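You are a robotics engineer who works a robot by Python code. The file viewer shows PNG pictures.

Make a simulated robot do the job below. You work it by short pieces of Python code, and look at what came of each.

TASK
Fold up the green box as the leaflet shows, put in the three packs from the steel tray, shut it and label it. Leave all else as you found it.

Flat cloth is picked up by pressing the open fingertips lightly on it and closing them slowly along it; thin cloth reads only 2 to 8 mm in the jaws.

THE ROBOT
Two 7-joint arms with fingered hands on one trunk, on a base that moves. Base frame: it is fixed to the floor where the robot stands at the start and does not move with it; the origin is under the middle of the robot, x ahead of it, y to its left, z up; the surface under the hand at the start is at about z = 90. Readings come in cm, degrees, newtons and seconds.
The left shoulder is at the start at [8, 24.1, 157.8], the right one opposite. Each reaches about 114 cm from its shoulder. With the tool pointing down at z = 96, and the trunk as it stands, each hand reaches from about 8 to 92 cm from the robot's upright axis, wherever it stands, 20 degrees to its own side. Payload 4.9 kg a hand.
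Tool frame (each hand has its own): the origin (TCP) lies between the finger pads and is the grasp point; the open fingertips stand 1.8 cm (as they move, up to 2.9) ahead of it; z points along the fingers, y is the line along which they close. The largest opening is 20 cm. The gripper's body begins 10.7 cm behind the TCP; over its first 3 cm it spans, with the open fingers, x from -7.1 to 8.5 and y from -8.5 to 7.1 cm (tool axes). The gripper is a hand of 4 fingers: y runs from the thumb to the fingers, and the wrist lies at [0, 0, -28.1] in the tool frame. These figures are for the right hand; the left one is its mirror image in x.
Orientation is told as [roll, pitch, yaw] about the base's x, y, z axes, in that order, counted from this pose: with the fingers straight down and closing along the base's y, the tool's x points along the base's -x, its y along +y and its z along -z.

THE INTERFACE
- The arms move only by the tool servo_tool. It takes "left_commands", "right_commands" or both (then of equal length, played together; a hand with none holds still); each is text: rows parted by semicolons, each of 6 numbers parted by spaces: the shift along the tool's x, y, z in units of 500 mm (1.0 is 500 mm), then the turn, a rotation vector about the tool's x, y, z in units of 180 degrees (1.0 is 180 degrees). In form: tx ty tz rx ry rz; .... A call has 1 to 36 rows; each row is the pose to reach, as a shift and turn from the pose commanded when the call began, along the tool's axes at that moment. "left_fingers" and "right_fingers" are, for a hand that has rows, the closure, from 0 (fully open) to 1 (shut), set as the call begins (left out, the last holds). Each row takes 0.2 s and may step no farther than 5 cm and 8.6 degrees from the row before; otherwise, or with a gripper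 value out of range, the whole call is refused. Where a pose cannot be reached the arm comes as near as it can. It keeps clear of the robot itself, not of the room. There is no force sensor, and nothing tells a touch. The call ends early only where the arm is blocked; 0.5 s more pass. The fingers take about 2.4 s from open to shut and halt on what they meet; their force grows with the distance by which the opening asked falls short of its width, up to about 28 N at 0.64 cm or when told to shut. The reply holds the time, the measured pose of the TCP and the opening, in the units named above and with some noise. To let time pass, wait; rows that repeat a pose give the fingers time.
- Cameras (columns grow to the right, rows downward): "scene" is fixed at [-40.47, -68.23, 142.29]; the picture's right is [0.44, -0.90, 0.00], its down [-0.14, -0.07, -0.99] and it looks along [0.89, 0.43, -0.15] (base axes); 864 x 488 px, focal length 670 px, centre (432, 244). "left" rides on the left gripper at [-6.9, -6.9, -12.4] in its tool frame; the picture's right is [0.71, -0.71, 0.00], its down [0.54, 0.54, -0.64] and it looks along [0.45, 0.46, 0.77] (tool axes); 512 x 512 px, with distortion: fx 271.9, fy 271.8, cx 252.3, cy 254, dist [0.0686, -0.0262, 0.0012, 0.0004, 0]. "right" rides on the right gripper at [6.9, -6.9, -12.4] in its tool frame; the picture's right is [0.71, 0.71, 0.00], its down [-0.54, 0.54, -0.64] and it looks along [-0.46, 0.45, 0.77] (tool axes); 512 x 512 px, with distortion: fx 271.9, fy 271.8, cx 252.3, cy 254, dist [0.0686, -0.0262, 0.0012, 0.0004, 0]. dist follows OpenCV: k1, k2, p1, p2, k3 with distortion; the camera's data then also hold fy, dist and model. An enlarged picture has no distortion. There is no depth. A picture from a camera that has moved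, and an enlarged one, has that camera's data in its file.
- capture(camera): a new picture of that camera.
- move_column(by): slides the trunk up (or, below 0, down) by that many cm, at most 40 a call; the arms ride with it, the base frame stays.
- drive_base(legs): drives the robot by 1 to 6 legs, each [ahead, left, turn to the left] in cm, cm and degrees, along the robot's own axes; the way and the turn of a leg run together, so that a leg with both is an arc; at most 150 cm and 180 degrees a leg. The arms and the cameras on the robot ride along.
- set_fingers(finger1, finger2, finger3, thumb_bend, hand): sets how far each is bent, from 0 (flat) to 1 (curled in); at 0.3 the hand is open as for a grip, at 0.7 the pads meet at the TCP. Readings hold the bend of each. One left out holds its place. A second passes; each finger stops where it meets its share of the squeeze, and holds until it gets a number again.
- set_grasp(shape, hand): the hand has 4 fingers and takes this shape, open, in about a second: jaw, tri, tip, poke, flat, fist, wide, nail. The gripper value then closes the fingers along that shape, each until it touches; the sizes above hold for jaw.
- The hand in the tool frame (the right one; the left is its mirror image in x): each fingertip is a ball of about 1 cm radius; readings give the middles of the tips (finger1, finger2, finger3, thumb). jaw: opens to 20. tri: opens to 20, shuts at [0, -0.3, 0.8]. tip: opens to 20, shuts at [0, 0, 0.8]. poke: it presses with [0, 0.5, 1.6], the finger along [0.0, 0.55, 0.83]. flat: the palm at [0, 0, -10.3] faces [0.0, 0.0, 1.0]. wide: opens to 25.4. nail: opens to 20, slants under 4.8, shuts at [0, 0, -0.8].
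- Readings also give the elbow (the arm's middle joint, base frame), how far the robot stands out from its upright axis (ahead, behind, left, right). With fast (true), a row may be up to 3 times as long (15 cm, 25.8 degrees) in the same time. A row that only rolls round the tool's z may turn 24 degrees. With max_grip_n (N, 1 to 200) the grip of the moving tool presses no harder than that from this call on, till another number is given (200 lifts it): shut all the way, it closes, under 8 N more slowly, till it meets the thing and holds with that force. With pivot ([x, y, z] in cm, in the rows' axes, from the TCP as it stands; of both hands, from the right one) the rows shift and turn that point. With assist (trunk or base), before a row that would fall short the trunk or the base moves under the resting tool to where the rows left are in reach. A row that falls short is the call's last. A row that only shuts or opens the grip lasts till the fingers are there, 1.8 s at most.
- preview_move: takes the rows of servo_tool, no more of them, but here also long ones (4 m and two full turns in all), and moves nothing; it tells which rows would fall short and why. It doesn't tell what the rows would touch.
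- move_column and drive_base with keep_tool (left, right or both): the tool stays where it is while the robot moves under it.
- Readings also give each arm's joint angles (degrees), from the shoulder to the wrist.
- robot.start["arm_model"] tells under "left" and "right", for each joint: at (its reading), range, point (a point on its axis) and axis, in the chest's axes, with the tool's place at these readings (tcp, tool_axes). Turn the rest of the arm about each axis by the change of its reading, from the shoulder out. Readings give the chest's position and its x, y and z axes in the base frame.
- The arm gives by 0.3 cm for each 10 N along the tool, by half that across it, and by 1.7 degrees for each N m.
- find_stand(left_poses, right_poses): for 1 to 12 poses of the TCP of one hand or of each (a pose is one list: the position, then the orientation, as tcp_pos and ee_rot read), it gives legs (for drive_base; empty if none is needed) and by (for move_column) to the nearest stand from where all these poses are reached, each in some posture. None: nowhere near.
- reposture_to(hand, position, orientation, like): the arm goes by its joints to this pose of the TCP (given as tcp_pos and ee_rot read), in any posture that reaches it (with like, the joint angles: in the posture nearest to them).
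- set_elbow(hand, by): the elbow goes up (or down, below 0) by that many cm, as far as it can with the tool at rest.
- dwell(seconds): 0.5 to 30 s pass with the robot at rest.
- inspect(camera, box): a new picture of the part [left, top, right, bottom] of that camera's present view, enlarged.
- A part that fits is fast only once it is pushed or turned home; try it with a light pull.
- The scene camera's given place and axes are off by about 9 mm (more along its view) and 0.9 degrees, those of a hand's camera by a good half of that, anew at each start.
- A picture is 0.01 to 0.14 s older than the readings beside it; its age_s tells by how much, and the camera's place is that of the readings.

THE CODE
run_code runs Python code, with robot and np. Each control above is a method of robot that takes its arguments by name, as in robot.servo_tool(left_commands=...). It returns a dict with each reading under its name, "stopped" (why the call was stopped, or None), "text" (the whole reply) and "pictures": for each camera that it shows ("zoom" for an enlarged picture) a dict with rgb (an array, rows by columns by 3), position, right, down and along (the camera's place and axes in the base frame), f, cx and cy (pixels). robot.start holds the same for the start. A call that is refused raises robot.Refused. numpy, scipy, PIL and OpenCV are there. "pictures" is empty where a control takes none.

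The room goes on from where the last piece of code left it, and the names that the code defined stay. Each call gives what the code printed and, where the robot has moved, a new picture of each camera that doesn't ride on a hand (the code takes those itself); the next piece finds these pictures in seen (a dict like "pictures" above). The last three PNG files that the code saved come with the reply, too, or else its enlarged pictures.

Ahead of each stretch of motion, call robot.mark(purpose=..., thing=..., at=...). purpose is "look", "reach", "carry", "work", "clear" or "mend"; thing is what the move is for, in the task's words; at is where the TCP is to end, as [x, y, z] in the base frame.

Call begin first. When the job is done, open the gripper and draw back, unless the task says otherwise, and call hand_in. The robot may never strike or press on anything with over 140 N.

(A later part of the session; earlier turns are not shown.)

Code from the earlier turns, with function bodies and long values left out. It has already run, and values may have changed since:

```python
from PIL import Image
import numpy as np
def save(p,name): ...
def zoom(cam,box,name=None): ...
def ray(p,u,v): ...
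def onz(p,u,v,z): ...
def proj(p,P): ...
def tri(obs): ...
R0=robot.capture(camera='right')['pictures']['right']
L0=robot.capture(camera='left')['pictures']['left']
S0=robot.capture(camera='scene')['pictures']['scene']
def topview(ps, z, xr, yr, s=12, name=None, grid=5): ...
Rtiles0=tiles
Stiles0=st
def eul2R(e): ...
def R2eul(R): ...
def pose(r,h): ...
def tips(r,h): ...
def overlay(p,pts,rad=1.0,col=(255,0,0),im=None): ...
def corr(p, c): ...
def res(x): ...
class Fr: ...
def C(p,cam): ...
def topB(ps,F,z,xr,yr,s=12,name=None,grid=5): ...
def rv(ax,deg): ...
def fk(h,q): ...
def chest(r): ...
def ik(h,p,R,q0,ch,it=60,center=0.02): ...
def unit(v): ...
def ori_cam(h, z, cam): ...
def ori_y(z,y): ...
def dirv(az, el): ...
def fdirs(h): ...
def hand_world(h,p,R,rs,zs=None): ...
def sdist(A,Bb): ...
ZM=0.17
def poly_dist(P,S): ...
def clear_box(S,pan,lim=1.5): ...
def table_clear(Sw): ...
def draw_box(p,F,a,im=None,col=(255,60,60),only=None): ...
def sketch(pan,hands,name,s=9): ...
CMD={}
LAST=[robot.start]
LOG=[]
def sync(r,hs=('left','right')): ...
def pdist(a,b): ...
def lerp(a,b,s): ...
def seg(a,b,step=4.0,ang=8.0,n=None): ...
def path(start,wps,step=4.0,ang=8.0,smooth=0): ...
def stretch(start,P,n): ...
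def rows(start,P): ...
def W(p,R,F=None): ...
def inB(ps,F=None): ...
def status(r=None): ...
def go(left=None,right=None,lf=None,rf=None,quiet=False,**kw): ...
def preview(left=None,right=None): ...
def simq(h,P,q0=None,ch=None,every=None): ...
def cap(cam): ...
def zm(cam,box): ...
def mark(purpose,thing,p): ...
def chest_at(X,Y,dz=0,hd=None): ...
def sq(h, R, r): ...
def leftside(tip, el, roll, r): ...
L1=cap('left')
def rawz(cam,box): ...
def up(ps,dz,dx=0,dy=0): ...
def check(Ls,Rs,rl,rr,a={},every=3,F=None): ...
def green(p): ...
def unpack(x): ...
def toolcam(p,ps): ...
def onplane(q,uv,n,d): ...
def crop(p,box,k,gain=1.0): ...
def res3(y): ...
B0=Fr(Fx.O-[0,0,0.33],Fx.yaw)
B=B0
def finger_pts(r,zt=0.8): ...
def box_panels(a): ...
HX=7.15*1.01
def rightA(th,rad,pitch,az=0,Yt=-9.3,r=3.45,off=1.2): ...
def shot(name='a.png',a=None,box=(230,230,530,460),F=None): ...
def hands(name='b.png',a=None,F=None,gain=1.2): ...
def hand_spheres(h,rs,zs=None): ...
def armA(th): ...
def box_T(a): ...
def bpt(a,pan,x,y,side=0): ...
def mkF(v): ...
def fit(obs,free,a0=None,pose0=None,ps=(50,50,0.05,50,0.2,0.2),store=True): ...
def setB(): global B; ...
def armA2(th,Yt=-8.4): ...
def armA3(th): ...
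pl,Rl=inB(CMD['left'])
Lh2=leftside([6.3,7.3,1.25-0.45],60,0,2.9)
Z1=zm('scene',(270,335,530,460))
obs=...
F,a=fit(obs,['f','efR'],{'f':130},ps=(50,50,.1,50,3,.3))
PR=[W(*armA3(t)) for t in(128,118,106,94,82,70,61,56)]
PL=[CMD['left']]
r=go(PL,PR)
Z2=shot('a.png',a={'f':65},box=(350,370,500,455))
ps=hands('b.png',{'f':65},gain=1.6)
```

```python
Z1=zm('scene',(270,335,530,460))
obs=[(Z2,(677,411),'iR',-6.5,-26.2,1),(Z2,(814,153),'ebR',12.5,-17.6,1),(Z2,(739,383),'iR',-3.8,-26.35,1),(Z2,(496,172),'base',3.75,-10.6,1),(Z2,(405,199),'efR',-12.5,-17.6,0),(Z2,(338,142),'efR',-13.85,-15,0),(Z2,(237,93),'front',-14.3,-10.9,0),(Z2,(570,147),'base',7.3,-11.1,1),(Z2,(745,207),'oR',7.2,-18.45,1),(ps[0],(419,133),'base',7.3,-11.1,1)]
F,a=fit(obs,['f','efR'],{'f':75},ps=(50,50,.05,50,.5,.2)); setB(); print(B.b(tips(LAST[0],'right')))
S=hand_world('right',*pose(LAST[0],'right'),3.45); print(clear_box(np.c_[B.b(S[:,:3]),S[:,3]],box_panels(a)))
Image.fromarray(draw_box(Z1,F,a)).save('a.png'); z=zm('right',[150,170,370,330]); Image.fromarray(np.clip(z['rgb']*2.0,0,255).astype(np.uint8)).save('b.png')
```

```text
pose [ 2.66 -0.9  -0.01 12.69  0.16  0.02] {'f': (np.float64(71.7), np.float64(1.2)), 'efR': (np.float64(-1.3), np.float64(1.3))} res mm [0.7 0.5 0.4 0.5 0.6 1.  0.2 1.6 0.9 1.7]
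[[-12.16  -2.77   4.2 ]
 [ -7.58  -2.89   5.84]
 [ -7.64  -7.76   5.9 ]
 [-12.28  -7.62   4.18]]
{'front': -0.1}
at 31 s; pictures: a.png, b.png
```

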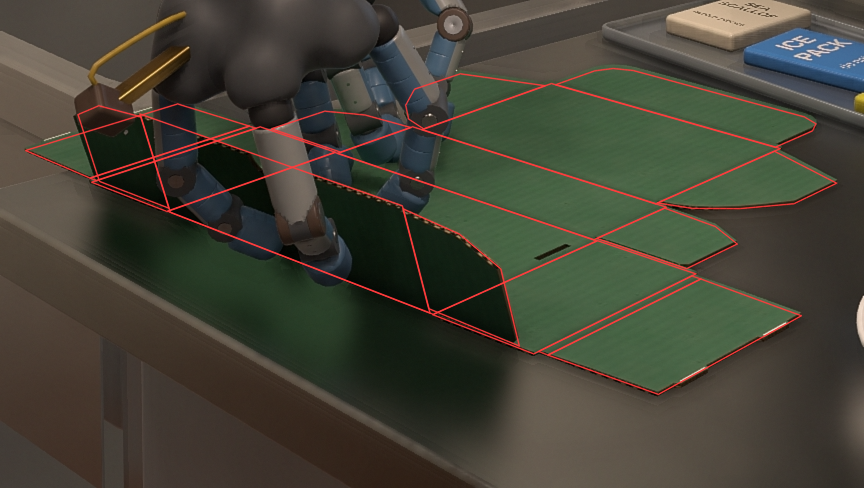

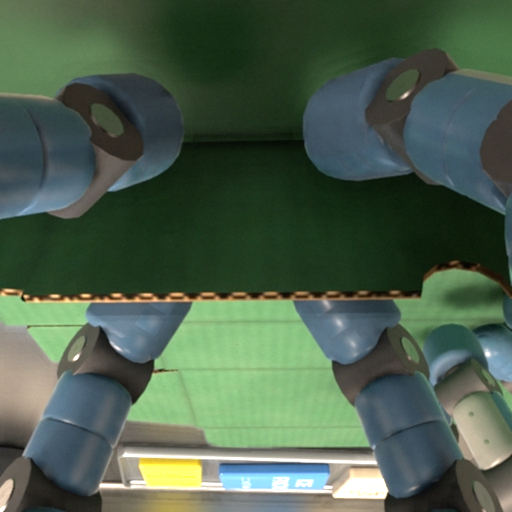

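```python
def straddle(th,rad,Y,pitch=None):
    pitch=th if pitch is None else pitch
    R=ori_cam('right',dirv(0,pitch),dirv(0,pitch+90)); t=np.radians(th)
    c=np.array([-HX,Y,ZM])+rad*np.array([-np.cos(t),0,np.sin(t)])
    return c-R[:,2]*0.8,R
PR=seg(CMD['right'],W(*straddle(80,5.0,-5.0)),step=1.0,ang=5)
check([CMD['left']],PR,2.9,3.45,{'f':80},every=1)
mark('reach','front wall of the green box',PR[-1][0])
r=go(right=PR); print(B.b(tips(r,'right')),B.b(tips(r,'left')),r['left_fingertips'])
Z2=shot('a.png',a={'f':80},box=(350,370,500,455)); z=zm('right',[150,170,370,330]); Image.fromarray(np.clip(z['rgb']*2.0,0,255).astype(np.uint8)).save('b.png')
```

```text
0 hh 5.4 tabL -0.5 tabR 3.1 L {'base': -0.8, 'back': -0.8, 'ebL': 1.1, 'oL': 1.0} R {'front': -0.1}
1 hh 4.6 tabL -0.5 tabR 3.3 L {'base': -0.8, 'back': -0.8, 'ebL': 1.1, 'oL': 1.0} R {'front': 0.5}
2 hh 3.8 tabL -0.5 tabR 3.4 L {'base': -0.8, 'back': -0.8, 'ebL': 1.1, 'oL': 1.0} R {'front': 1.0}
left B [5.75 5.92 3.47] err [ 0.02 -0.05  0.95] [ 0.3  -0.4  -0.24] w 3.93 q [-57.7, 45.1, 93.4, 82.4, -17.9, -93.3, 112.0] bend [0.62, 0.62, 0.62, 0.62]
right B [-8.29 -5.01  5.83] err [-0.06 -0.01 -0.06] [ 0.1   0.11 -0.06] w 5.08 q [-5.1, 0.4, -11.2, 109.5, -0.7, -99.9, -41.0] bend [0.6, 0.6, 0.6, 0.6]
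t 32.7 stopped None
[[-10.56  -2.53   4.67]
 [ -5.76  -2.55   5.44]
 [ -5.69  -7.42   5.47]
 [-10.57  -7.38   4.64]] [[7.96 7.13 1.77]
 [3.77 7.52 1.71]
 [3.5  3.91 3.87]
 [7.62 3.47 3.73]] [[-2.93, -0.02, 0.8], [0.01, 2.99, 0.8], [2.96, -0.02, 0.72], [0.03, -2.95, 0.91]]
at 33 s; pictures: scene, a.png, b.png
```

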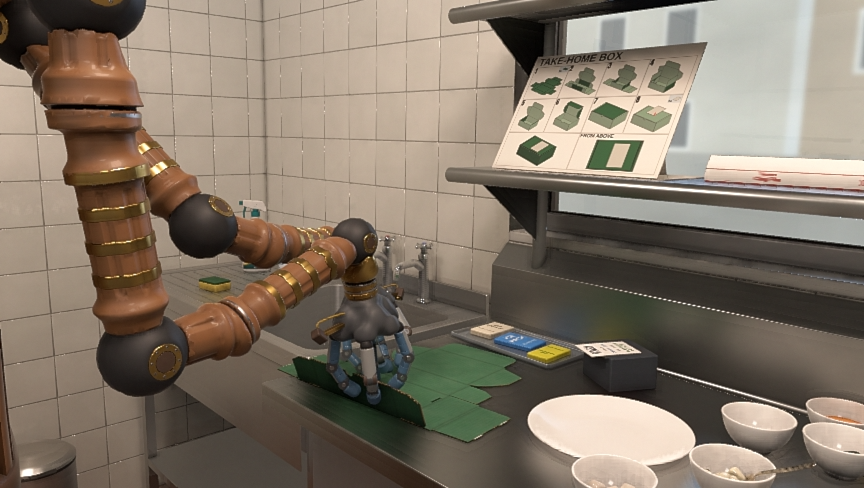

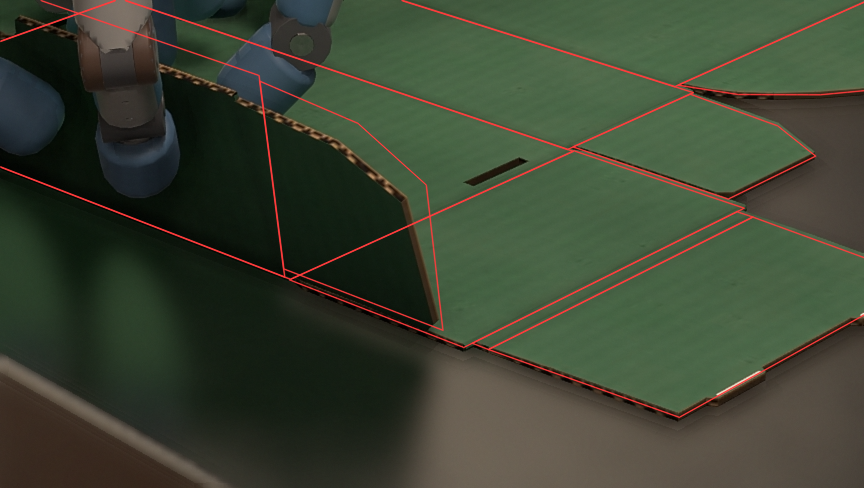

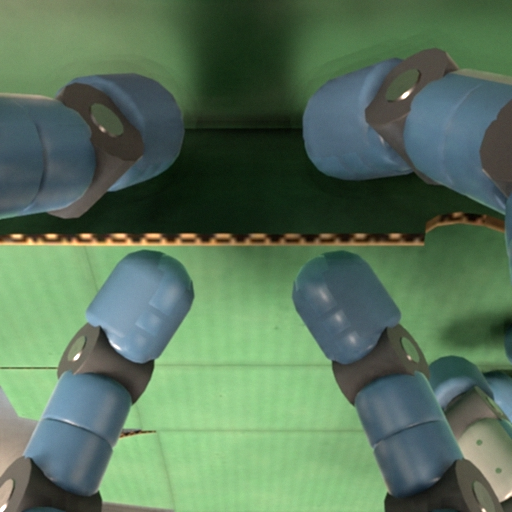

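```python
for a,t in LOG: print([l for l in t.split('\n') if l.startswith(('clock','chest','left_tcp','left_fingertips'))])
print(LOG[-1][1])
```

```text
['clock: 13.6', 'left_tcp_pos: [74.86, 3.38, 105.17]', 'left_fingertips: [[-2.76, 0.09, 0.83], [-0.01, 2.82, 0.82], [2.88, 0.0, 0.78], [0.02, -2.94, 0.78]]', 'chest position: [17.79, 29.28, 157.77]', 'chest axes: [[0.8951, -0.4458, -0.002], [0.4458, 0.8951, 0.0011], [0.0013, -0.0018, 1.0]]']
['clock: 15.4', 'left_tcp_pos: [76.18, 3.18, 92.85]', 'left_fingertips: [[-2.79, -0.08, 0.72], [0.18, 2.85, 0.73], [2.96, -0.02, 0.72], [0.03, -2.95, 0.91]]', 'chest position: [17.77, 29.34, 157.88]', 'chest axes: [[0.8952, -0.4456, -0.0016], [0.4456, 0.8952, 0.0006], [0.0011, -0.0012, 1.0]]']
['clock: 19.5', 'left_tcp_pos: [76.26, 2.98, 93.23]', 'left_fingertips: [[-2.99, 0.11, 0.96], [-0.1, 2.99, 0.74], [2.96, -0.02, 0.72], [0.03, -2.95, 0.91]]', 'chest position: [18.01, 29.1, 157.89]', 'chest axes: [[0.8952, -0.4457, -0.0027], [0.4457, 0.8952, 0.0011], [0.002, -0.0022, 1.0]]']
['clock: 21.2', 'left_tcp_pos: [76.35, 3.1, 93.2]', 'left_fingertips: [[-2.97, 0.2, 0.87], [0.0, 3.0, 0.81], [2.96, -0.02, 0.72], [0.03, -2.95, 0.91]]', 'chest position: [18.06, 29.14, 157.89]', 'chest axes: [[0.8952, -0.4457, -0.0029], [0.4457, 0.8952, 0.0007], [0.0023, -0.0019, 1.0]]']
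['clock: 22.3', 'left_tcp_pos: [76.3, 3.14, 93.19]', 'left_fingertips: [[-2.96, 0.02, 0.84], [0.0, 3.0, 0.81], [2.96, -0.02, 0.72], [0.03, -2.95, 0.91]]', 'chest position: [18.04, 29.15, 157.89]', 'chest axes: [[0.8952, -0.4457, -0.0028], [0.4457, 0.8952, 0.0007], [0.0022, -0.0018, 1.0]]']
['clock: 23.5', 'left_tcp_pos: [76.18, 3.12, 93.14]', 'left_fingertips: [[-2.96, 0.02, 0.84], [0.0, 3.0, 0.81], [2.96, -0.02, 0.72], [0.03, -2.95, 0.91]]', 'chest position: [17.78, 29.13, 157.87]', 'chest axes: [[0.8952, -0.4456, -0.002], [0.4456, 0.8952, 0.0008], [0.0014, -0.0016, 1.0]]']
['clock: 24.8', 'left_tcp_pos: [76.22, 3.07, 93.19]', 'left_fingertips: [[-2.96, 0.02, 0.84], [0.0, 3.0, 0.81], [2.96, -0.02, 0.72], [0.03, -2.95, 0.91]]', 'chest position: [17.8, 29.15, 157.87]', 'chest axes: [[0.8952, -0.4457, -0.002], [0.4457, 0.8952, 0.0007], [0.0015, -0.0015, 1.0]]']
['clock: 28.6', 'left_tcp_pos: [79.18, 2.2, 93.03]', 'left_fingertips: [[-2.85, -0.04, 0.8], [-0.22, 2.68, 0.64], [2.96, -0.02, 0.72], [0.03, -2.95, 0.91]]', 'chest position: [17.74, 29.24, 157.88]', 'chest axes: [[0.8951, -0.4458, -0.0013], [0.4458, 0.8951, 0.0009], [0.0007, -0.0014, 1.0]]']
['clock: 31.5', 'left_tcp_pos: [79.18, 2.22, 93.15]', 'left_fingertips: [[-2.93, -0.02, 0.8], [0.13, 2.99, 0.88], [2.96, -0.02, 0.72], [0.03, -2.95, 0.91]]', 'chest position: [17.8, 29.16, 157.85]', 'chest axes: [[0.8952, -0.4457, -0.0018], [0.4457, 0.8952, 0.0008], [0.0013, -0.0015, 1.0]]']
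['clock: 32.7', 'left_tcp_pos: [79.15, 2.22, 93.16]', 'left_fingertips: [[-2.93, -0.02, 0.8], [0.01, 2.99, 0.8], [2.96, -0.02, 0.72], [0.03, -2.95, 0.91]]', 'chest position: [17.83, 29.15, 157.85]', 'chest axes: [[0.8952, -0.4458, -0.002], [0.4458, 0.8952, 0.0008], [0.0014, -0.0016, 1.0]]']
clock: 32.7
left_tcp_pos: [79.15, 2.22, 93.16]
left_ee_rot: [-22.2, 20.2, 21.9]
left_gripper_width: 3.93
left_shape: jaw
left_bend: [0.62, 0.62, 0.62, 0.62]
left_fingertips: [[-2.93, -0.02, 0.8], [0.01, 2.99, 0.8], [2.96, -0.02, 0.72], [0.03, -2.95, 0.91]]
left_joint angles: [-57.7, 45.1, 93.4, 82.4, -17.9, -93.3, 112.0]
left_elbow: [42.92, 16.91, 126.22]
right_tcp_pos: [62.84, -4.9, 95.52]
right_ee_rot: [7.1, -6.9, -59.8]
right_gripper_width: 5.08
right_shape: jaw
right_bend: [0.6, 0.6, 0.6, 0.6]
right_fingertips: [[3.47, 0.03, 0.75], [0.03, 3.46, 0.82], [-3.47, 0.07, 0.79], [0.05, -3.41, 0.77]]
right_joint angles: [-5.1, 0.4, -11.2, 109.5, -0.7, -99.9, -41.0]
right_elbow: [18.4, 3.58, 112.89]
right joints allow a turn about the tool's z of: [210.0, -130.0]
trunk travel left (down, up): [-59.6, 24.4]
robot x, y, heading: [17.52, 29.53, -26.7]
stands out: [79.0, 30.0, 35.0, 32.7]
chest position: [17.83, 29.15, 157.85]
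chest axes: [[0.8952, -0.4458, -0.002], [0.4458, 0.8952, 0.0008], [0.0014, -0.0016, 1.0]]
at 33 s; pictures: none, as the robot has not moved
```

```python
pl,Rl=inB(CMD['left']); print(pl)
Lh3=leftside([9.0,6.5,1.7],60,0,2.95)
PL=[W(pl+[0,0,1.2],Rl),lerp(W(pl+[0,0,1.9],Rl),W(*up(Lh3,1.0)),0.5),W(*up(Lh3,0.9))]
mark('reach','green box, to hold it down',W(*Lh3)[0])
r=go(PL); print(B.b(tips(r,'left')),r['left_fingertips'],r['chest position'],r['chest axes'])
Z2=shot('a.png',a={'f':72},box=(350,370,500,455))
```

```text
[5.73 5.97 2.52]
left B [8.89 5.01 4.4 ] err [-0.11 -0.08  0.06] [-0.12  0.29 -0.13] w 4.05 q [-54.5, 47.6, 92.1, 79.4, -19.7, -90.9, 116.0] bend [0.61, 0.56, 0.62, 0.62]
right B [-8.15 -5.03  5.92] err [ 0.07 -0.03  0.03] [ 0.03  0.18 -0.07] w 5.08 q [-5.1, 0.4, -11.2, 109.7, -0.7, -100.0, -41.0] bend [0.6, 0.6, 0.6, 0.6]
t 33.8 stopped None
[[11.08  6.63  2.42]
 [ 6.02  7.16  1.76]
 [ 6.81  2.84  4.84]
 [10.95  2.73  4.66]] [[-3.24, 0.14, 0.89], [-0.22, 4.27, 1.22], [2.96, -0.02, 0.72], [0.03, -2.95, 0.91]] [18.13, 29.14, 157.94] [[0.8952, -0.4456, -0.0038], [0.4456, 0.8952, 0.0006], [0.0032, -0.0022, 1.0]]
at 34 s; pictures: scene, a.png
```

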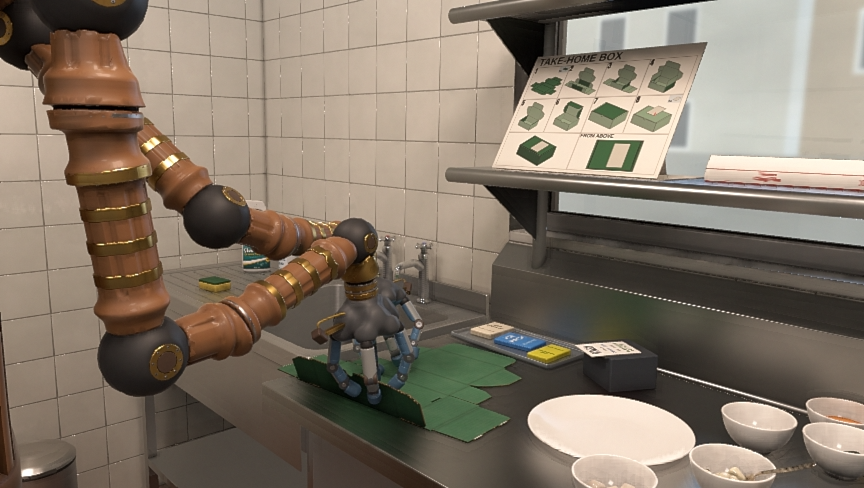

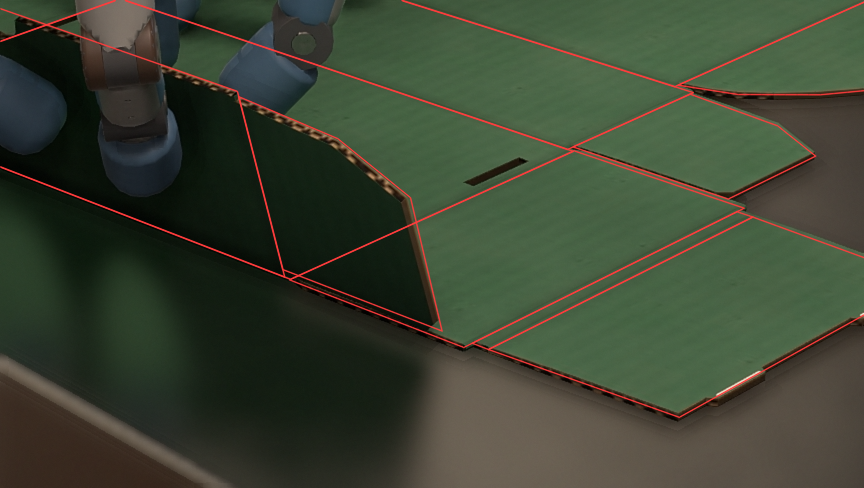

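```python
def armA4(th): return rightA(th,np.interp(th,[70,163],[6.5,4.9]),np.interp(th,[66,163],[74,90]),0,Yt=-7.0,off=1.42)
Lp=up(Lh3,-0.45)
PL=[W(*up(Lh3,0.3)),W(*Lp)]
ths=[68,68,70,84,100,116,132,146,157,163,163,152,134,114,96]
PR=[W(*armA4(t)) for t in ths]+[W(*straddle(85,5.6,-4.6))]
PR[0]=lerp(CMD['right'],PR[1],0.55)
for i,t in((5,116),(6,132),(7,146),(9,163)): check([PL[-1]],[PR[i]],2.95,3.45,{'f':t})
print([np.round(pdist(a,b),1) for a,b in zip([CMD['right']]+PR,PR)]); simq('right',PR,every=3); preview(PL,PR)
```

```text
0 hh 2.1 tabL 0.0 tabR 4.7 L {'base': -0.3, 'back': -0.3} R {'front': 0.0}
0 hh 0.6 tabL 0.0 tabR 3.9 L {'base': -0.3, 'back': -0.3} R {'front': 0.0}
0 hh -0.3 tabL 0.0 tabR 3.0 L {'base': -0.3, 'back': -0.3} R {'front': 0.0}
0 hh -0.4 tabL 0.0 tabR 1.7 L {'base': -0.3, 'back': -0.3} R {'base': 1.4, 'front': 0.0}
[array([0.8, 3.1]), array([0.6, 2.6]), array([0.2, 0.3]), array([1.6, 2.3]), array([1.8, 2.6]), array([1.7, 2.6]), array([1.7, 2.6]), array([1.4, 2.3]), array([1.1, 1.8]), array([0.6, 1. ]), array([0., 0.]), array([1. , 1.8]), array([1.8, 3. ]), array([2.1, 3.3]), array([1.9, 3. ]), array([2.3, 6.1])]
  right 0 [ -5.  -2. -11. 112.  -1. -97. -41.] 0.0 0.0 elbow [-55.  -8.  23.]
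  right 3 [ -5.   1. -12. 111.  -1. -99. -41.] 0.0 0.0 elbow [-53.  -8.  24.]
  right 6 [  -6.   11.  -12.   97.    2. -103.  -39.] 0.0 0.0 elbow [-45.  -9.  25.]
  right 9 [  -4.   17.  -16.   87.    5. -103.  -38.] 0.0 0.0 elbow [-41.  -9.  27.]
  right 12 [   1.   12.  -20.   96.    4. -103.  -37.] 0.0 0.0 elbow [-45. -10.  25.]
  right 15 [   3.    5.  -20.  106.    1. -105.  -39.] 0.0 0.0 elbow [-50.  -9.  24.]
every row is in reach
left fingertips at the last pose, as now bent (base frame): [[84.5, 1.7, 90.8], [79.7, 3.4, 90.1], [79.3, -0.9, 93.1], [83.5, -2.0, 93.1]]
right fingertips at the last pose, as now bent (base frame): [[61.8, -1.8, 95.3], [66.5, -2.9, 95.7], [65.3, -7.7, 95.8], [60.6, -6.4, 95.3]]
at 34 s; pictures: scene
```

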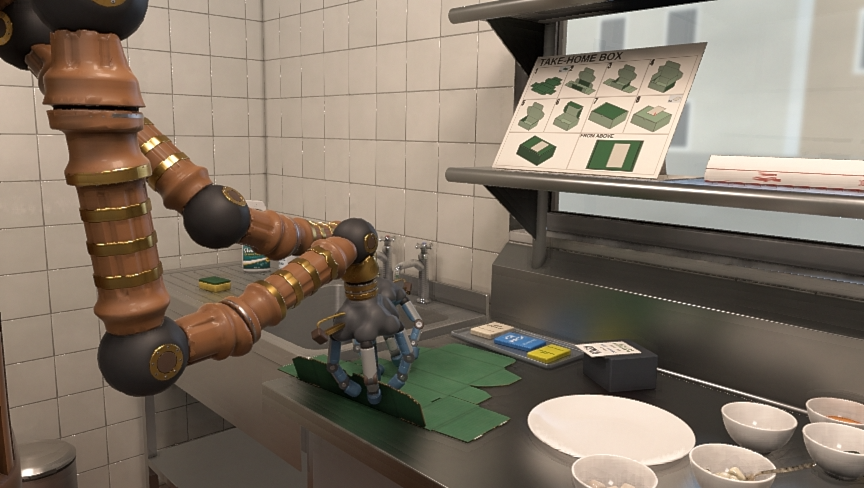

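```python
def armA4(th): return rightA(th,np.interp(th,[70,163],[6.5,4.9]),np.interp(th,[66,163],[74,90]),0,Yt=-8.3,off=1.42)
Lh3=leftside([9.3,7.3,1.7],60,0,2.95)
PL=[W(*up(Lh3,0.7)),W(*up(Lh3,0.0)),W(*up(Lh3,-0.45))]
ths=[66,66,70,84,100,116,132,146,157,163,163,152,134,114,96]
PR=[W(*armA4(t)) for t in ths]+[W(*straddle(85,5.6,-5.4))]
PR[0]=lerp(CMD['right'],PR[1],0.55)
for i,t in((7,146),(9,163)): check([PL[-1]],[PR[i]],2.95,3.45,{'f':t})
mark('work','front wall of the green box',PR[9][0])
r=go(PL,PR); print(B.b(tips(r,'right')),B.b(tips(r,'left')),r['left_fingertips'],r['right_fingertips'])
Z2=shot('a.png',a={'f':85},box=(350,370,500,455)); z=zm('right',[150,170,370,330]); Image.fromarray(np.clip(z['rgb']*2.0,0,255).astype(np.uint8)).save('b.png')
```

```text
0 hh 1.8 tabL 0.0 tabR 3.0 L {'base': -0.3, 'back': -0.3, 'ebL': 1.4} R {'front': 0.0}
0 hh 1.7 tabL 0.0 tabR 1.7 L {'base': -0.3, 'back': -0.3, 'ebL': 1.4} R {'base': 1.4, 'front': 0.0}
left B [9.3  5.84 3.4 ] err [ 0.   -0.05  0.41] [ 0.07 -0.07  0.01] w 3.87 q [-53.4, 46.9, 92.0, 78.3, -19.1, -90.1, 115.2] bend [0.62, 0.62, 0.62, 0.62]
right B [-7.77 -5.6   6.52] err [ 0.01 -0.2  -0.03] [ 0.07 -0.02 -0.08] w 4.94 q [-4.9, 4.1, -11.1, 106.8, 0.4, -105.7, -41.0] bend [0.6, 0.6, 0.6, 0.6]
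t 38.2 stopped None
[[-10.16  -3.14   5.52]
 [ -5.32  -3.09   5.93]
 [ -5.21  -8.01   5.95]
 [-10.18  -8.11   5.49]] [[11.3   7.27  1.69]
 [ 7.16  7.27  1.73]
 [ 7.22  3.66  3.82]
 [11.37  3.56  3.66]] [[-2.89, 0.06, 0.77], [0.05, 2.98, 0.73], [2.96, -0.02, 0.72], [0.03, -2.95, 0.91]] [[3.49, -0.01, 0.79], [0.09, 3.47, 0.8], [-3.47, 0.07, 0.79], [-0.02, -3.53, 0.81]]
at 38 s; pictures: scene, a.png, b.png
```

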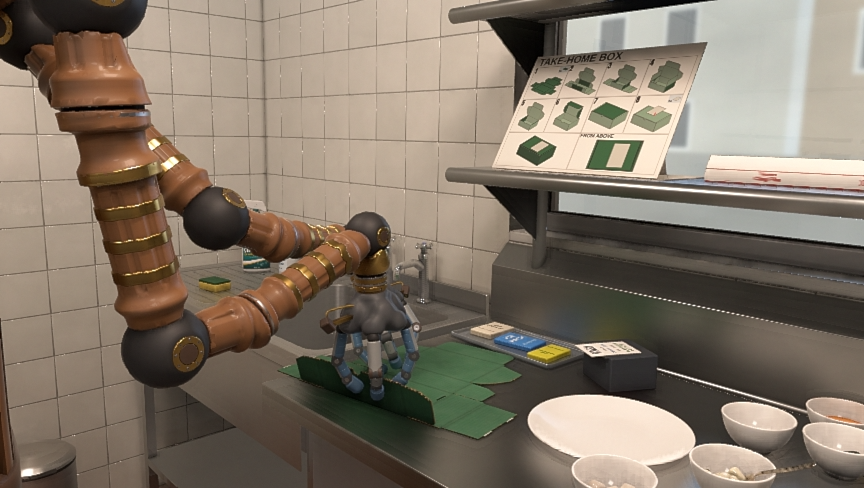

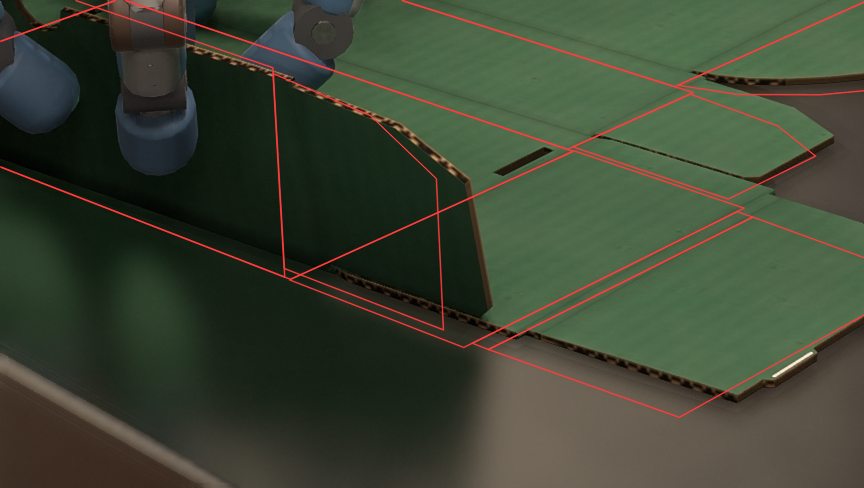

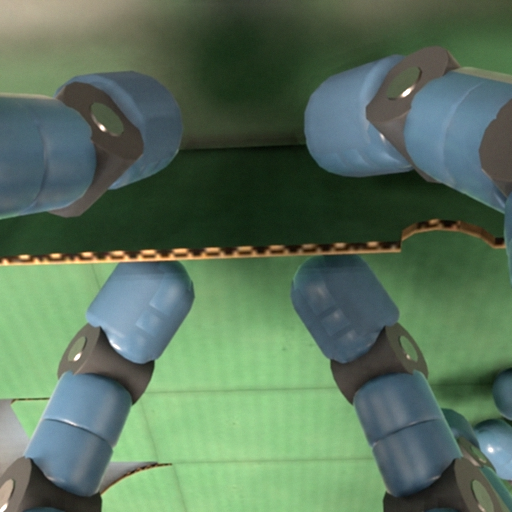

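```python
Z1=zm('scene',(270,335,530,460))
obs=[(Z2,(738,394),'iR',-6.5,-26.2,1),(Z2,(834,137),'ebR',12.5,-17.6,1),(Z2,(792,364),'iR',-3.8,-26.35,1),(Z2,(524,161),'base',3.75,-10.6,1),(Z2,(470,180),'efR',-12.5,-17.6,0),(Z2,(398,124),'efR',-13.85,-15,0),(Z2,(293,78),'front',-14.3,-10.9,0),(Z2,(596,136),'base',7.3,-11.1,1),(Z2,(774,189),'oR',7.2,-18.45,1),(z,(402,246),'front',-14.35,-1.0,0)]
F,a=fit(obs,['f','efR'],{'f':80},ps=(50,50,.05,50,.5,.2)); setB(); print(B.b(tips(LAST[0],'right')))
S=hand_world('right',*pose(LAST[0],'right'),3.45); print(clear_box(np.c_[B.b(S[:,:3]),S[:,3]],box_panels(a)))
Image.fromarray(draw_box(Z1,F,a)).save('a.png')
```

```text
pose [ 3.33 -1.21  0.02 15.7   0.16 -0.14] {'f': (np.float64(75.1), np.float64(1.3)), 'efR': (np.float64(0.4), np.float64(1.4))} res mm [0.4 0.2 0.4 0.4 0.5 0.3 0.8 0.2 0.7 0.9]
[[-10.87  -2.12   5.52]
 [ -6.03  -2.32   5.93]
 [ -6.18  -7.25   5.95]
 [-11.14  -7.08   5.49]]
{'front': 0.7}
at 38 s; pictures: a.png
```

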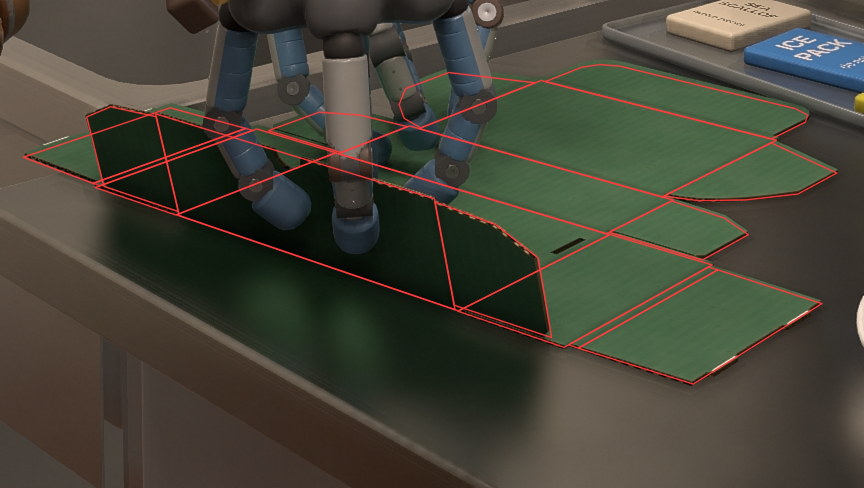

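```python
topB([C(p,'right') for p in [R0]+Rtiles0],B0,-0.1,(-22,15),(-35,30),16,'a.png')
topB([C(p,'left') for p in [L1,L0]],B0,-0.1,(-22,15),(10,45),16,'b.png')
topB([C(p,'scene') for p in [S0]+Stiles0],B0,-0.1,(-25,30),(-65,40),10,'c.png');
```

```text
at 38 s; pictures: a.png, b.png, c.png
```

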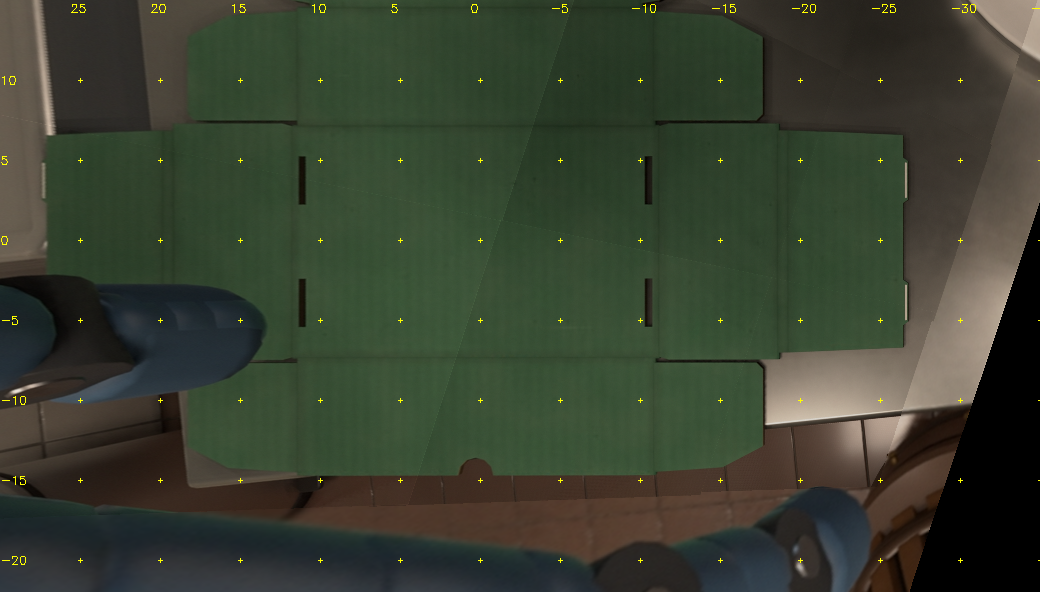

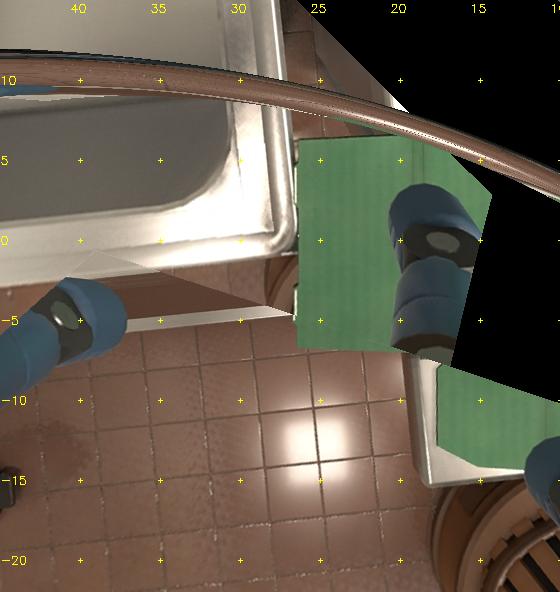

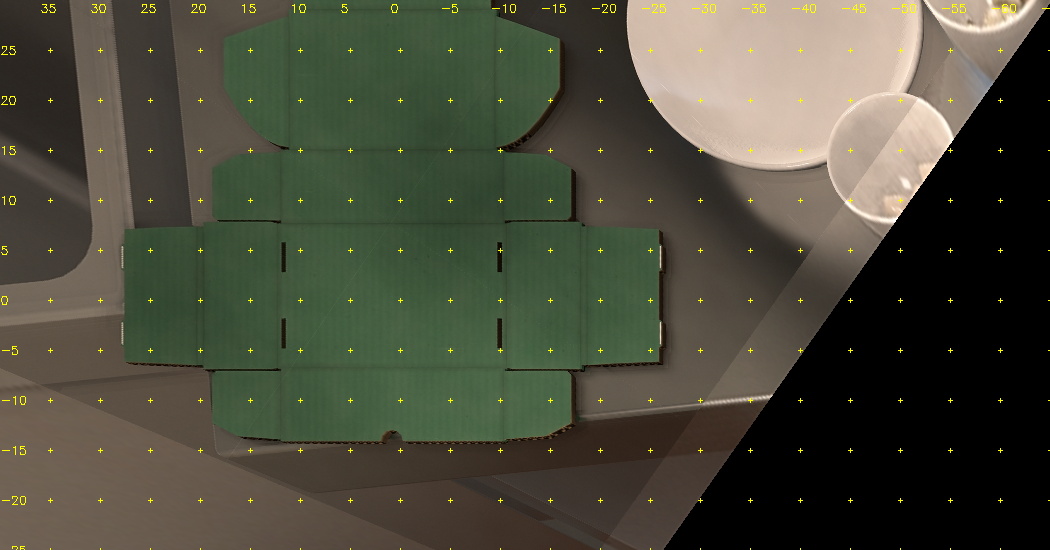

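```python
def table_clear(Sw):
    X=B0.b(Sw[:,:3]); a=np.radians(6.1); e1=np.array([np.cos(a),np.sin(a)]); e2=np.array([-np.sin(a),np.cos(a)]); o=[]
    for c,sg,lo in(([-15.5,18.2],1,-4.5),([-1.4,26.4],-1,-25)):
        u=(X[:,:2]-c)@e1; v=sg*(X[:,:2]-c)@e2
        d=np.stack([-u,v,np.maximum(X[:,2],lo-X[:,2])],1)
        o.append((np.linalg.norm(np.maximum(d,0),axis=1)+np.minimum(d.max(1),0)-Sw[:,3]).min())
    return min(o)
BN=mkF([-4.8,-1,0,-5,0,0])
Rp=ori_y(dirv(-85,25),dirv(-85,115))
Lmid=W([15,23,15],Rp,BN)
pl,Rl=inB(CMD['left'])
PL=path(CMD['left'],[W(pl+[0,1,3],Rl),Lmid],smooth=1); print(len(PL))
pin=W(*straddle(75,4.9,0.0))
PR=[CMD['right']]*2+seg(CMD['right'],pin,n=len(PL)-2)
check(PL,PR,2.95,3.45,{'f':75},every=2); simq('left',PL,every=3); preview(PL,PR)
```

```text
10
0 hh 6.2 tabL 2.4 tabR 4.3 L {} R {'front': 0.7}
2 hh 9.1 tabL 4.6 tabR 4.1 L {} R {'front': 0.7}
4 hh 12.2 tabL 6.2 tabR 3.8 L {} R {'front': 0.8}
6 hh 14.9 tabL 7.8 tabR 3.5 L {} R {'front': 0.9}
8 hh 17.4 tabL 8.6 tabR 3.2 L {} R {'front': 1.0}
9 hh 18.7 tabL 9.1 tabR 3.0 L {} R {'front': 1.0}
  left 0 [-52.  48.  92.  80. -19. -93. 113.] 0.0 0.0 elbow [-30.  13.  38.]
  left 3 [ -44.   52.   98.   81.  -17. -101.   86.] 0.0 0.0 elbow [-25.  14.  40.]
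  left 6 [-24.  73. 123.  73. -50. -99.  45.] 0.0 0.0 elbow [-11.  18.  53.]
  left 9 [  -9.   75.  130.   58.  -64. -105.   28.] 0.0 0.0 elbow [-6. 28. 54.]
every row is in reach
left fingertips at the last pose, as now bent (base frame): [[92.5, 10.9, 104.3], [90.4, 13.3, 101.7], [87.2, 13.5, 104.4], [89.3, 11.1, 107.1]]
right fingertips at the last pose, as now bent (base frame): [[62.4, 1.8, 94.0], [67.0, 0.8, 95.3], [66.1, -4.0, 95.3], [61.4, -3.0, 94.0]]
at 38 s; pictures: scene
```

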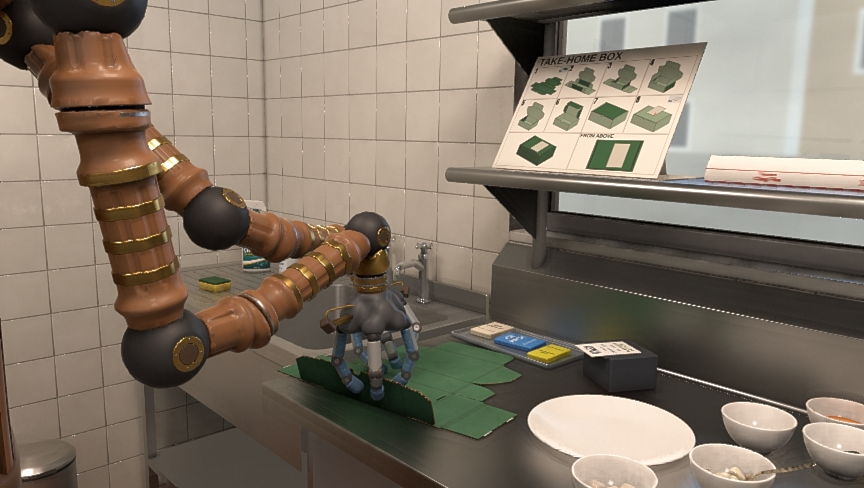

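```python
ch0=chest(LAST[0])
L1p=W(pl+[0,7,9],Rl)
PL=path(CMD['left'],[W(pl+[0,1,3],Rl),L1p],step=3,smooth=1)
PR=[CMD['right']]+seg(CMD['right'],pin,n=len(PL)-1)
q1,_=simq('left',PL)
qg,e,a_,pts=ik('left',*Lmid,[15,35,-12,55,80,-90,70],ch0,it=100); print(qg,e,a_,B0.b(pts[3]))
Rh=hand_world('right',*pin,3.45)
def jpath(h,q0,q1,rs,other=None,pan=None,n=9):
    ch=chest(LAST[0])
    for s_ in np.linspace(0,1,n):
        tp,tR,pts,_=fk(h,np.array(q0)+(np.array(q1)-q0)*s_); p=ch[0]+ch[1]@tp; S=hand_world(h,p,ch[1]@tR,rs)
        print(B0.b(p),round(table_clear(S),1),None if other is None else round(sdist(S,other),1),None if pan is None else clear_box(np.c_[B.b(S[:,:3]),S[:,3]],pan))
jpath('left',q1,qg,2.95,Rh,box_panels({'f':75}))
check(PL,PR,2.95,3.45,{'f':75},every=1)
```

```text
[ 31.14  32.64 -28.17  58.2   79.31 -96.3   84.6 ] 1.7327129231240426e-08 5.698762376333134e-08 [-28.41  39.29  32.45]
[ 8.55 13.64 11.99] 9.0 9.6 {}
[19.7  18.89 20.26] 16.7 22.2 {}
[26.51 22.26 27.51] 23.7 30.5 {}
[29.8  23.6  32.02] 28.2 34.9 {}
[30.28 23.5  33.03] 29.2 35.9 {}
[28.42 22.75 30.78] 26.9 34.1 {}
[24.51 21.94 26.21] 22.0 30.5 {}
[18.9  21.26 20.58] 15.7 24.7 {}
[12.15 20.61 15.  ] 9.1 18.7 {}
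0 hh 5.8 tabL 1.5 tabR 4.3 L {'base': 1.2, 'back': 1.2} R {'front': 0.7}
1 hh 6.0 tabL 3.1 tabR 4.0 L {} R {'front': 0.8}
2 hh 6.8 tabL 5.0 tabR 3.6 L {} R {'front': 0.9}
3 hh 8.2 tabL 7.0 tabR 3.3 L {} R {'front': 1.0}
4 hh 9.6 tabL 9.0 tabR 3.0 L {} R {'front': 1.0}
at 38 s; pictures: none, as the robot has not moved
```

```python
mark('reach','back wall of the green box',Lmid[0])
r=robot.set_elbow(hand='left',by=-14); LAST[0]=r; status(r); print(B0.b(r['left_elbow']),r['text'][:300])
PL=path(CMD['left'],[W(pl+[0,1,3],Rl),Lmid],smooth=1)
PR=[CMD['right']]*2+seg(CMD['right'],pin,n=len(PL)-2)
simq('left',PL,every=3); preview(PL,PR)
```

```text
left B [9.   5.82 3.43] err [-0.04 -0.06  0.44] [ 0.14 -0.02 -0.03] w 3.91 q [-32.3, 21.7, 36.7, 78.3, 16.7, -90.8, 145.0] bend [0.62, 0.62, 0.62, 0.62]
right B [-8.65 -4.7   6.53] err [-0.05 -0.19 -0.02] [ 0.06 -0.02 -0.08] w 4.94 q [-4.9, 4.1, -11.1, 106.9, 0.4, -105.8, -41.0] bend [0.6, 0.6, 0.6, 0.6]
t 40.6 stopped None
[-34.4   18.44  27.94] clock: 40.6
left_tcp_pos: [82.53, 1.27, 93.12]
left_ee_rot: [-22.1, 20.6, 26.6]
left_gripper_width: 3.91
left_shape: jaw
left_bend: [0.62, 0.62, 0.62, 0.62]
left_fingertips: [[-2.98, -0.11, 0.79], [0.05, 2.98, 0.73], [2.96, -0.02, 0.72], [0.03, -2.95, 0.91]]
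left_joint angles: [-32.3, 21.7, 36.7, 78
  left 0 [-32.  22.  38.  80.  17. -93. 143.] 0.0 0.0 elbow [-31.  29.  28.]
  left 3 [-25.  22.  40.  81.  29. -98. 121.] 0.0 0.0 elbow [-29.  31.  28.]
  left 6 [  -1.   23.   18.   73.   47. -101.  103.] 0.0 0.0 elbow [-26.  37.  29.]
  left 9 [  25.   31.  -17.   58.   73. -100.   84.] 0.0 0.0 elbow [-20.  45.  32.]
every row is in reach
left fingertips at the last pose, as now bent (base frame): [[92.5, 10.8, 104.5], [90.4, 13.3, 101.7], [87.2, 13.5, 104.4], [89.3, 11.1, 107.1]]
right fingertips at the last pose, as now bent (base frame): [[62.4, 1.8, 94.0], [67.0, 0.8, 95.3], [66.1, -4.0, 95.3], [61.4, -3.0, 94.0]]
at 41 s; pictures: scene
```

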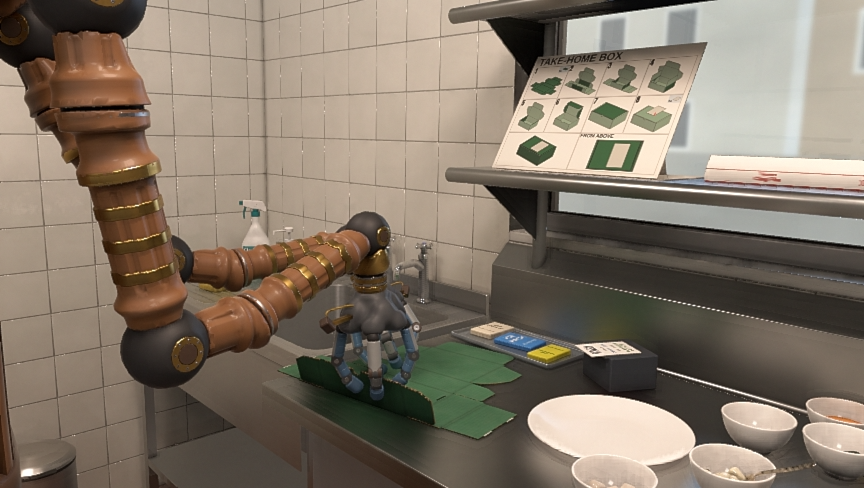

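```python
r=go(PL,PR)
r=robot.set_grasp(shape='poke',hand='left'); LAST[0]=r; print(r['left_fingertips'],r['left_bend']); status(r)
z=shot('a.png',box=(300,220,500,350)); hands('b.png');
```

```text
left B [14.27 18.58 15.04] err [-0.12 -0.03  0.04] [0.12 0.07 0.1 ] w 3.92 q [-4.0, 33.0, 37.0, 60.8, 42.2, -114.5, 75.5] bend [0.62, 0.62, 0.62, 0.62]
right B [-8.73 -0.    5.78] err [-0.04 -0.    0.1 ] [-0.12  0.47 -0.09] w 4.94 q [-7.4, -2.2, -13.5, 111.5, -2.1, -94.6, -39.7] bend [0.6, 0.6, 0.6, 0.6]
t 43.8 stopped None
[[-3.15, -0.04, -3.62], [-0.08, 3.21, -3.52], [3.2, 0.02, -3.76], [-0.03, 0.04, 0.62]] [0.75, 0.75, 0.75, 0.82]
left B [14.27 18.6  15.02] err [-0.12 -0.02  0.02] [0.15 0.17 0.1 ] w 0.01 q [-3.9, 33.0, 37.0, 60.8, 42.2, -114.5, 75.4] bend [0.75, 0.75, 0.75, 0.82]
right B [-8.76 -0.06  5.79] err [-0.07 -0.06  0.11] [-0.12  0.47 -0.09] w 4.94 q [-7.4, -2.2, -13.5, 111.6, -2.1, -94.6, -39.7] bend [0.6, 0.6, 0.6, 0.6]
t 45.4 stopped None
at 45 s; pictures: scene, a.png, b.png
```

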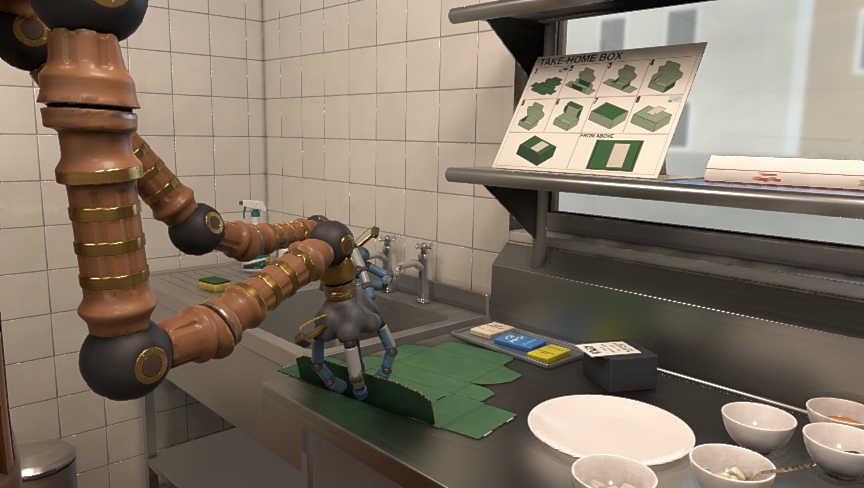

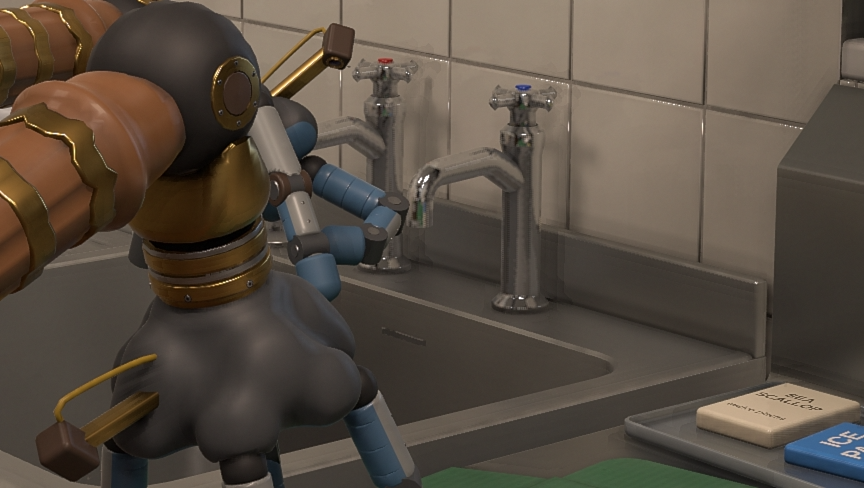

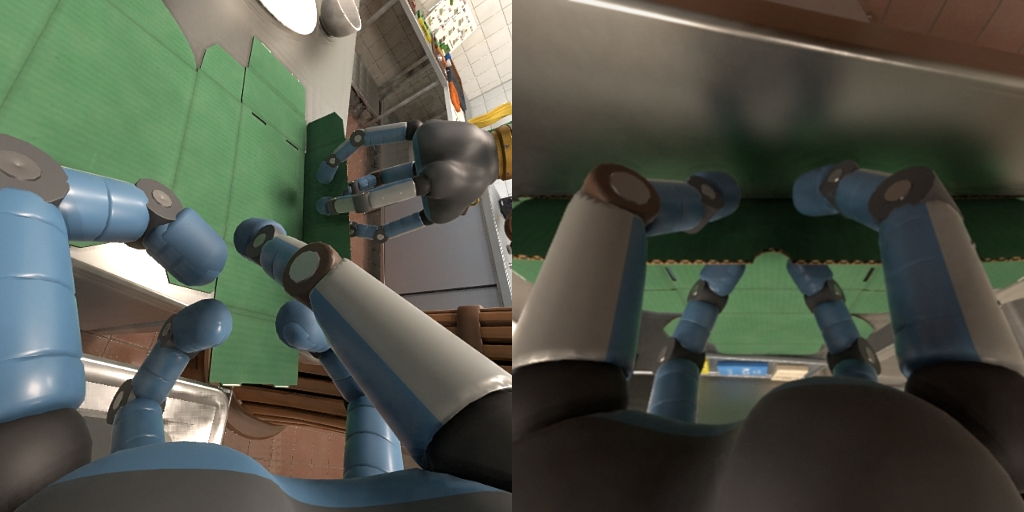

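```python
r=robot.set_fingers(finger2=0.3,thumb_bend=1.0,hand='left'); LAST[0]=r; print(r['left_fingertips'],r['left_bend'],r['left_shape']); status(r)
hands('b.png');
```

```text
[[-3.53, 0.02, -3.85], [-0.06, 4.32, -2.08], [3.4, 0.05, -3.9], [-0.09, 3.39, -4.0]] [0.75, 0.63, 0.75, 0.97] fingers
left B [14.26 18.58 15.02] err [-0.13 -0.03  0.02] [0.15 0.17 0.1 ] w 3.23 q [-3.9, 33.0, 37.0, 60.8, 42.2, -114.5, 75.4] bend [0.75, 0.63, 0.75, 0.97]
right B [-8.76 -0.06  5.79] err [-0.07 -0.06  0.11] [-0.12  0.47 -0.09] w 4.94 q [-7.4, -2.2, -13.5, 111.6, -2.1, -94.6, -39.7] bend [0.6, 0.6, 0.6, 0.6]
t 46.7 stopped None
at 47 s; pictures: scene, b.png
```

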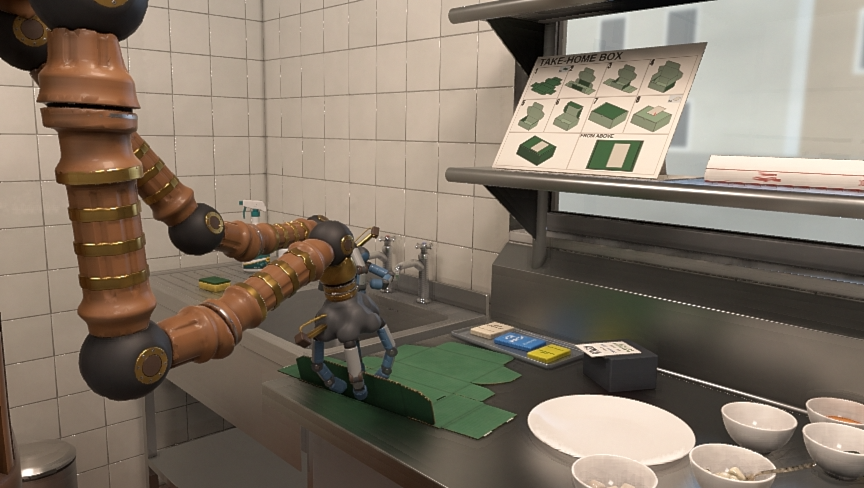

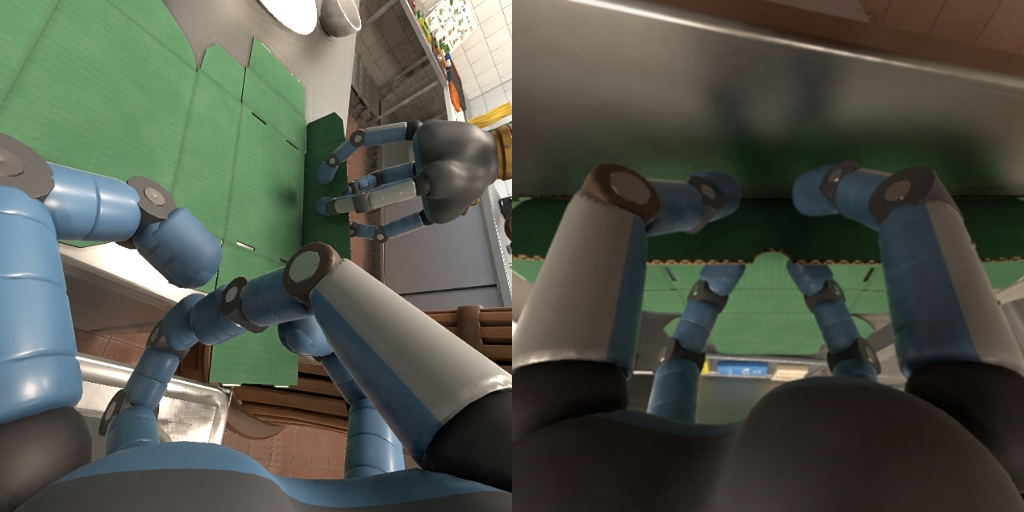

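```python
r=robot.set_fingers(finger2=0.3,hand='left'); LAST[0]=r; print(r['left_fingertips'],r['left_bend'],r['left_shape'])
hands('b.png'); z=shot('a.png',box=(330,220,450,320))
```

```text
[[-3.53, 0.02, -3.85], [0.04, 5.7, -0.5], [3.4, 0.05, -3.9], [0.02, 3.48, -4.92]] [0.75, 0.54, 0.75, 1.0] fingers
at 48 s; pictures: scene, b.png, a.png
```

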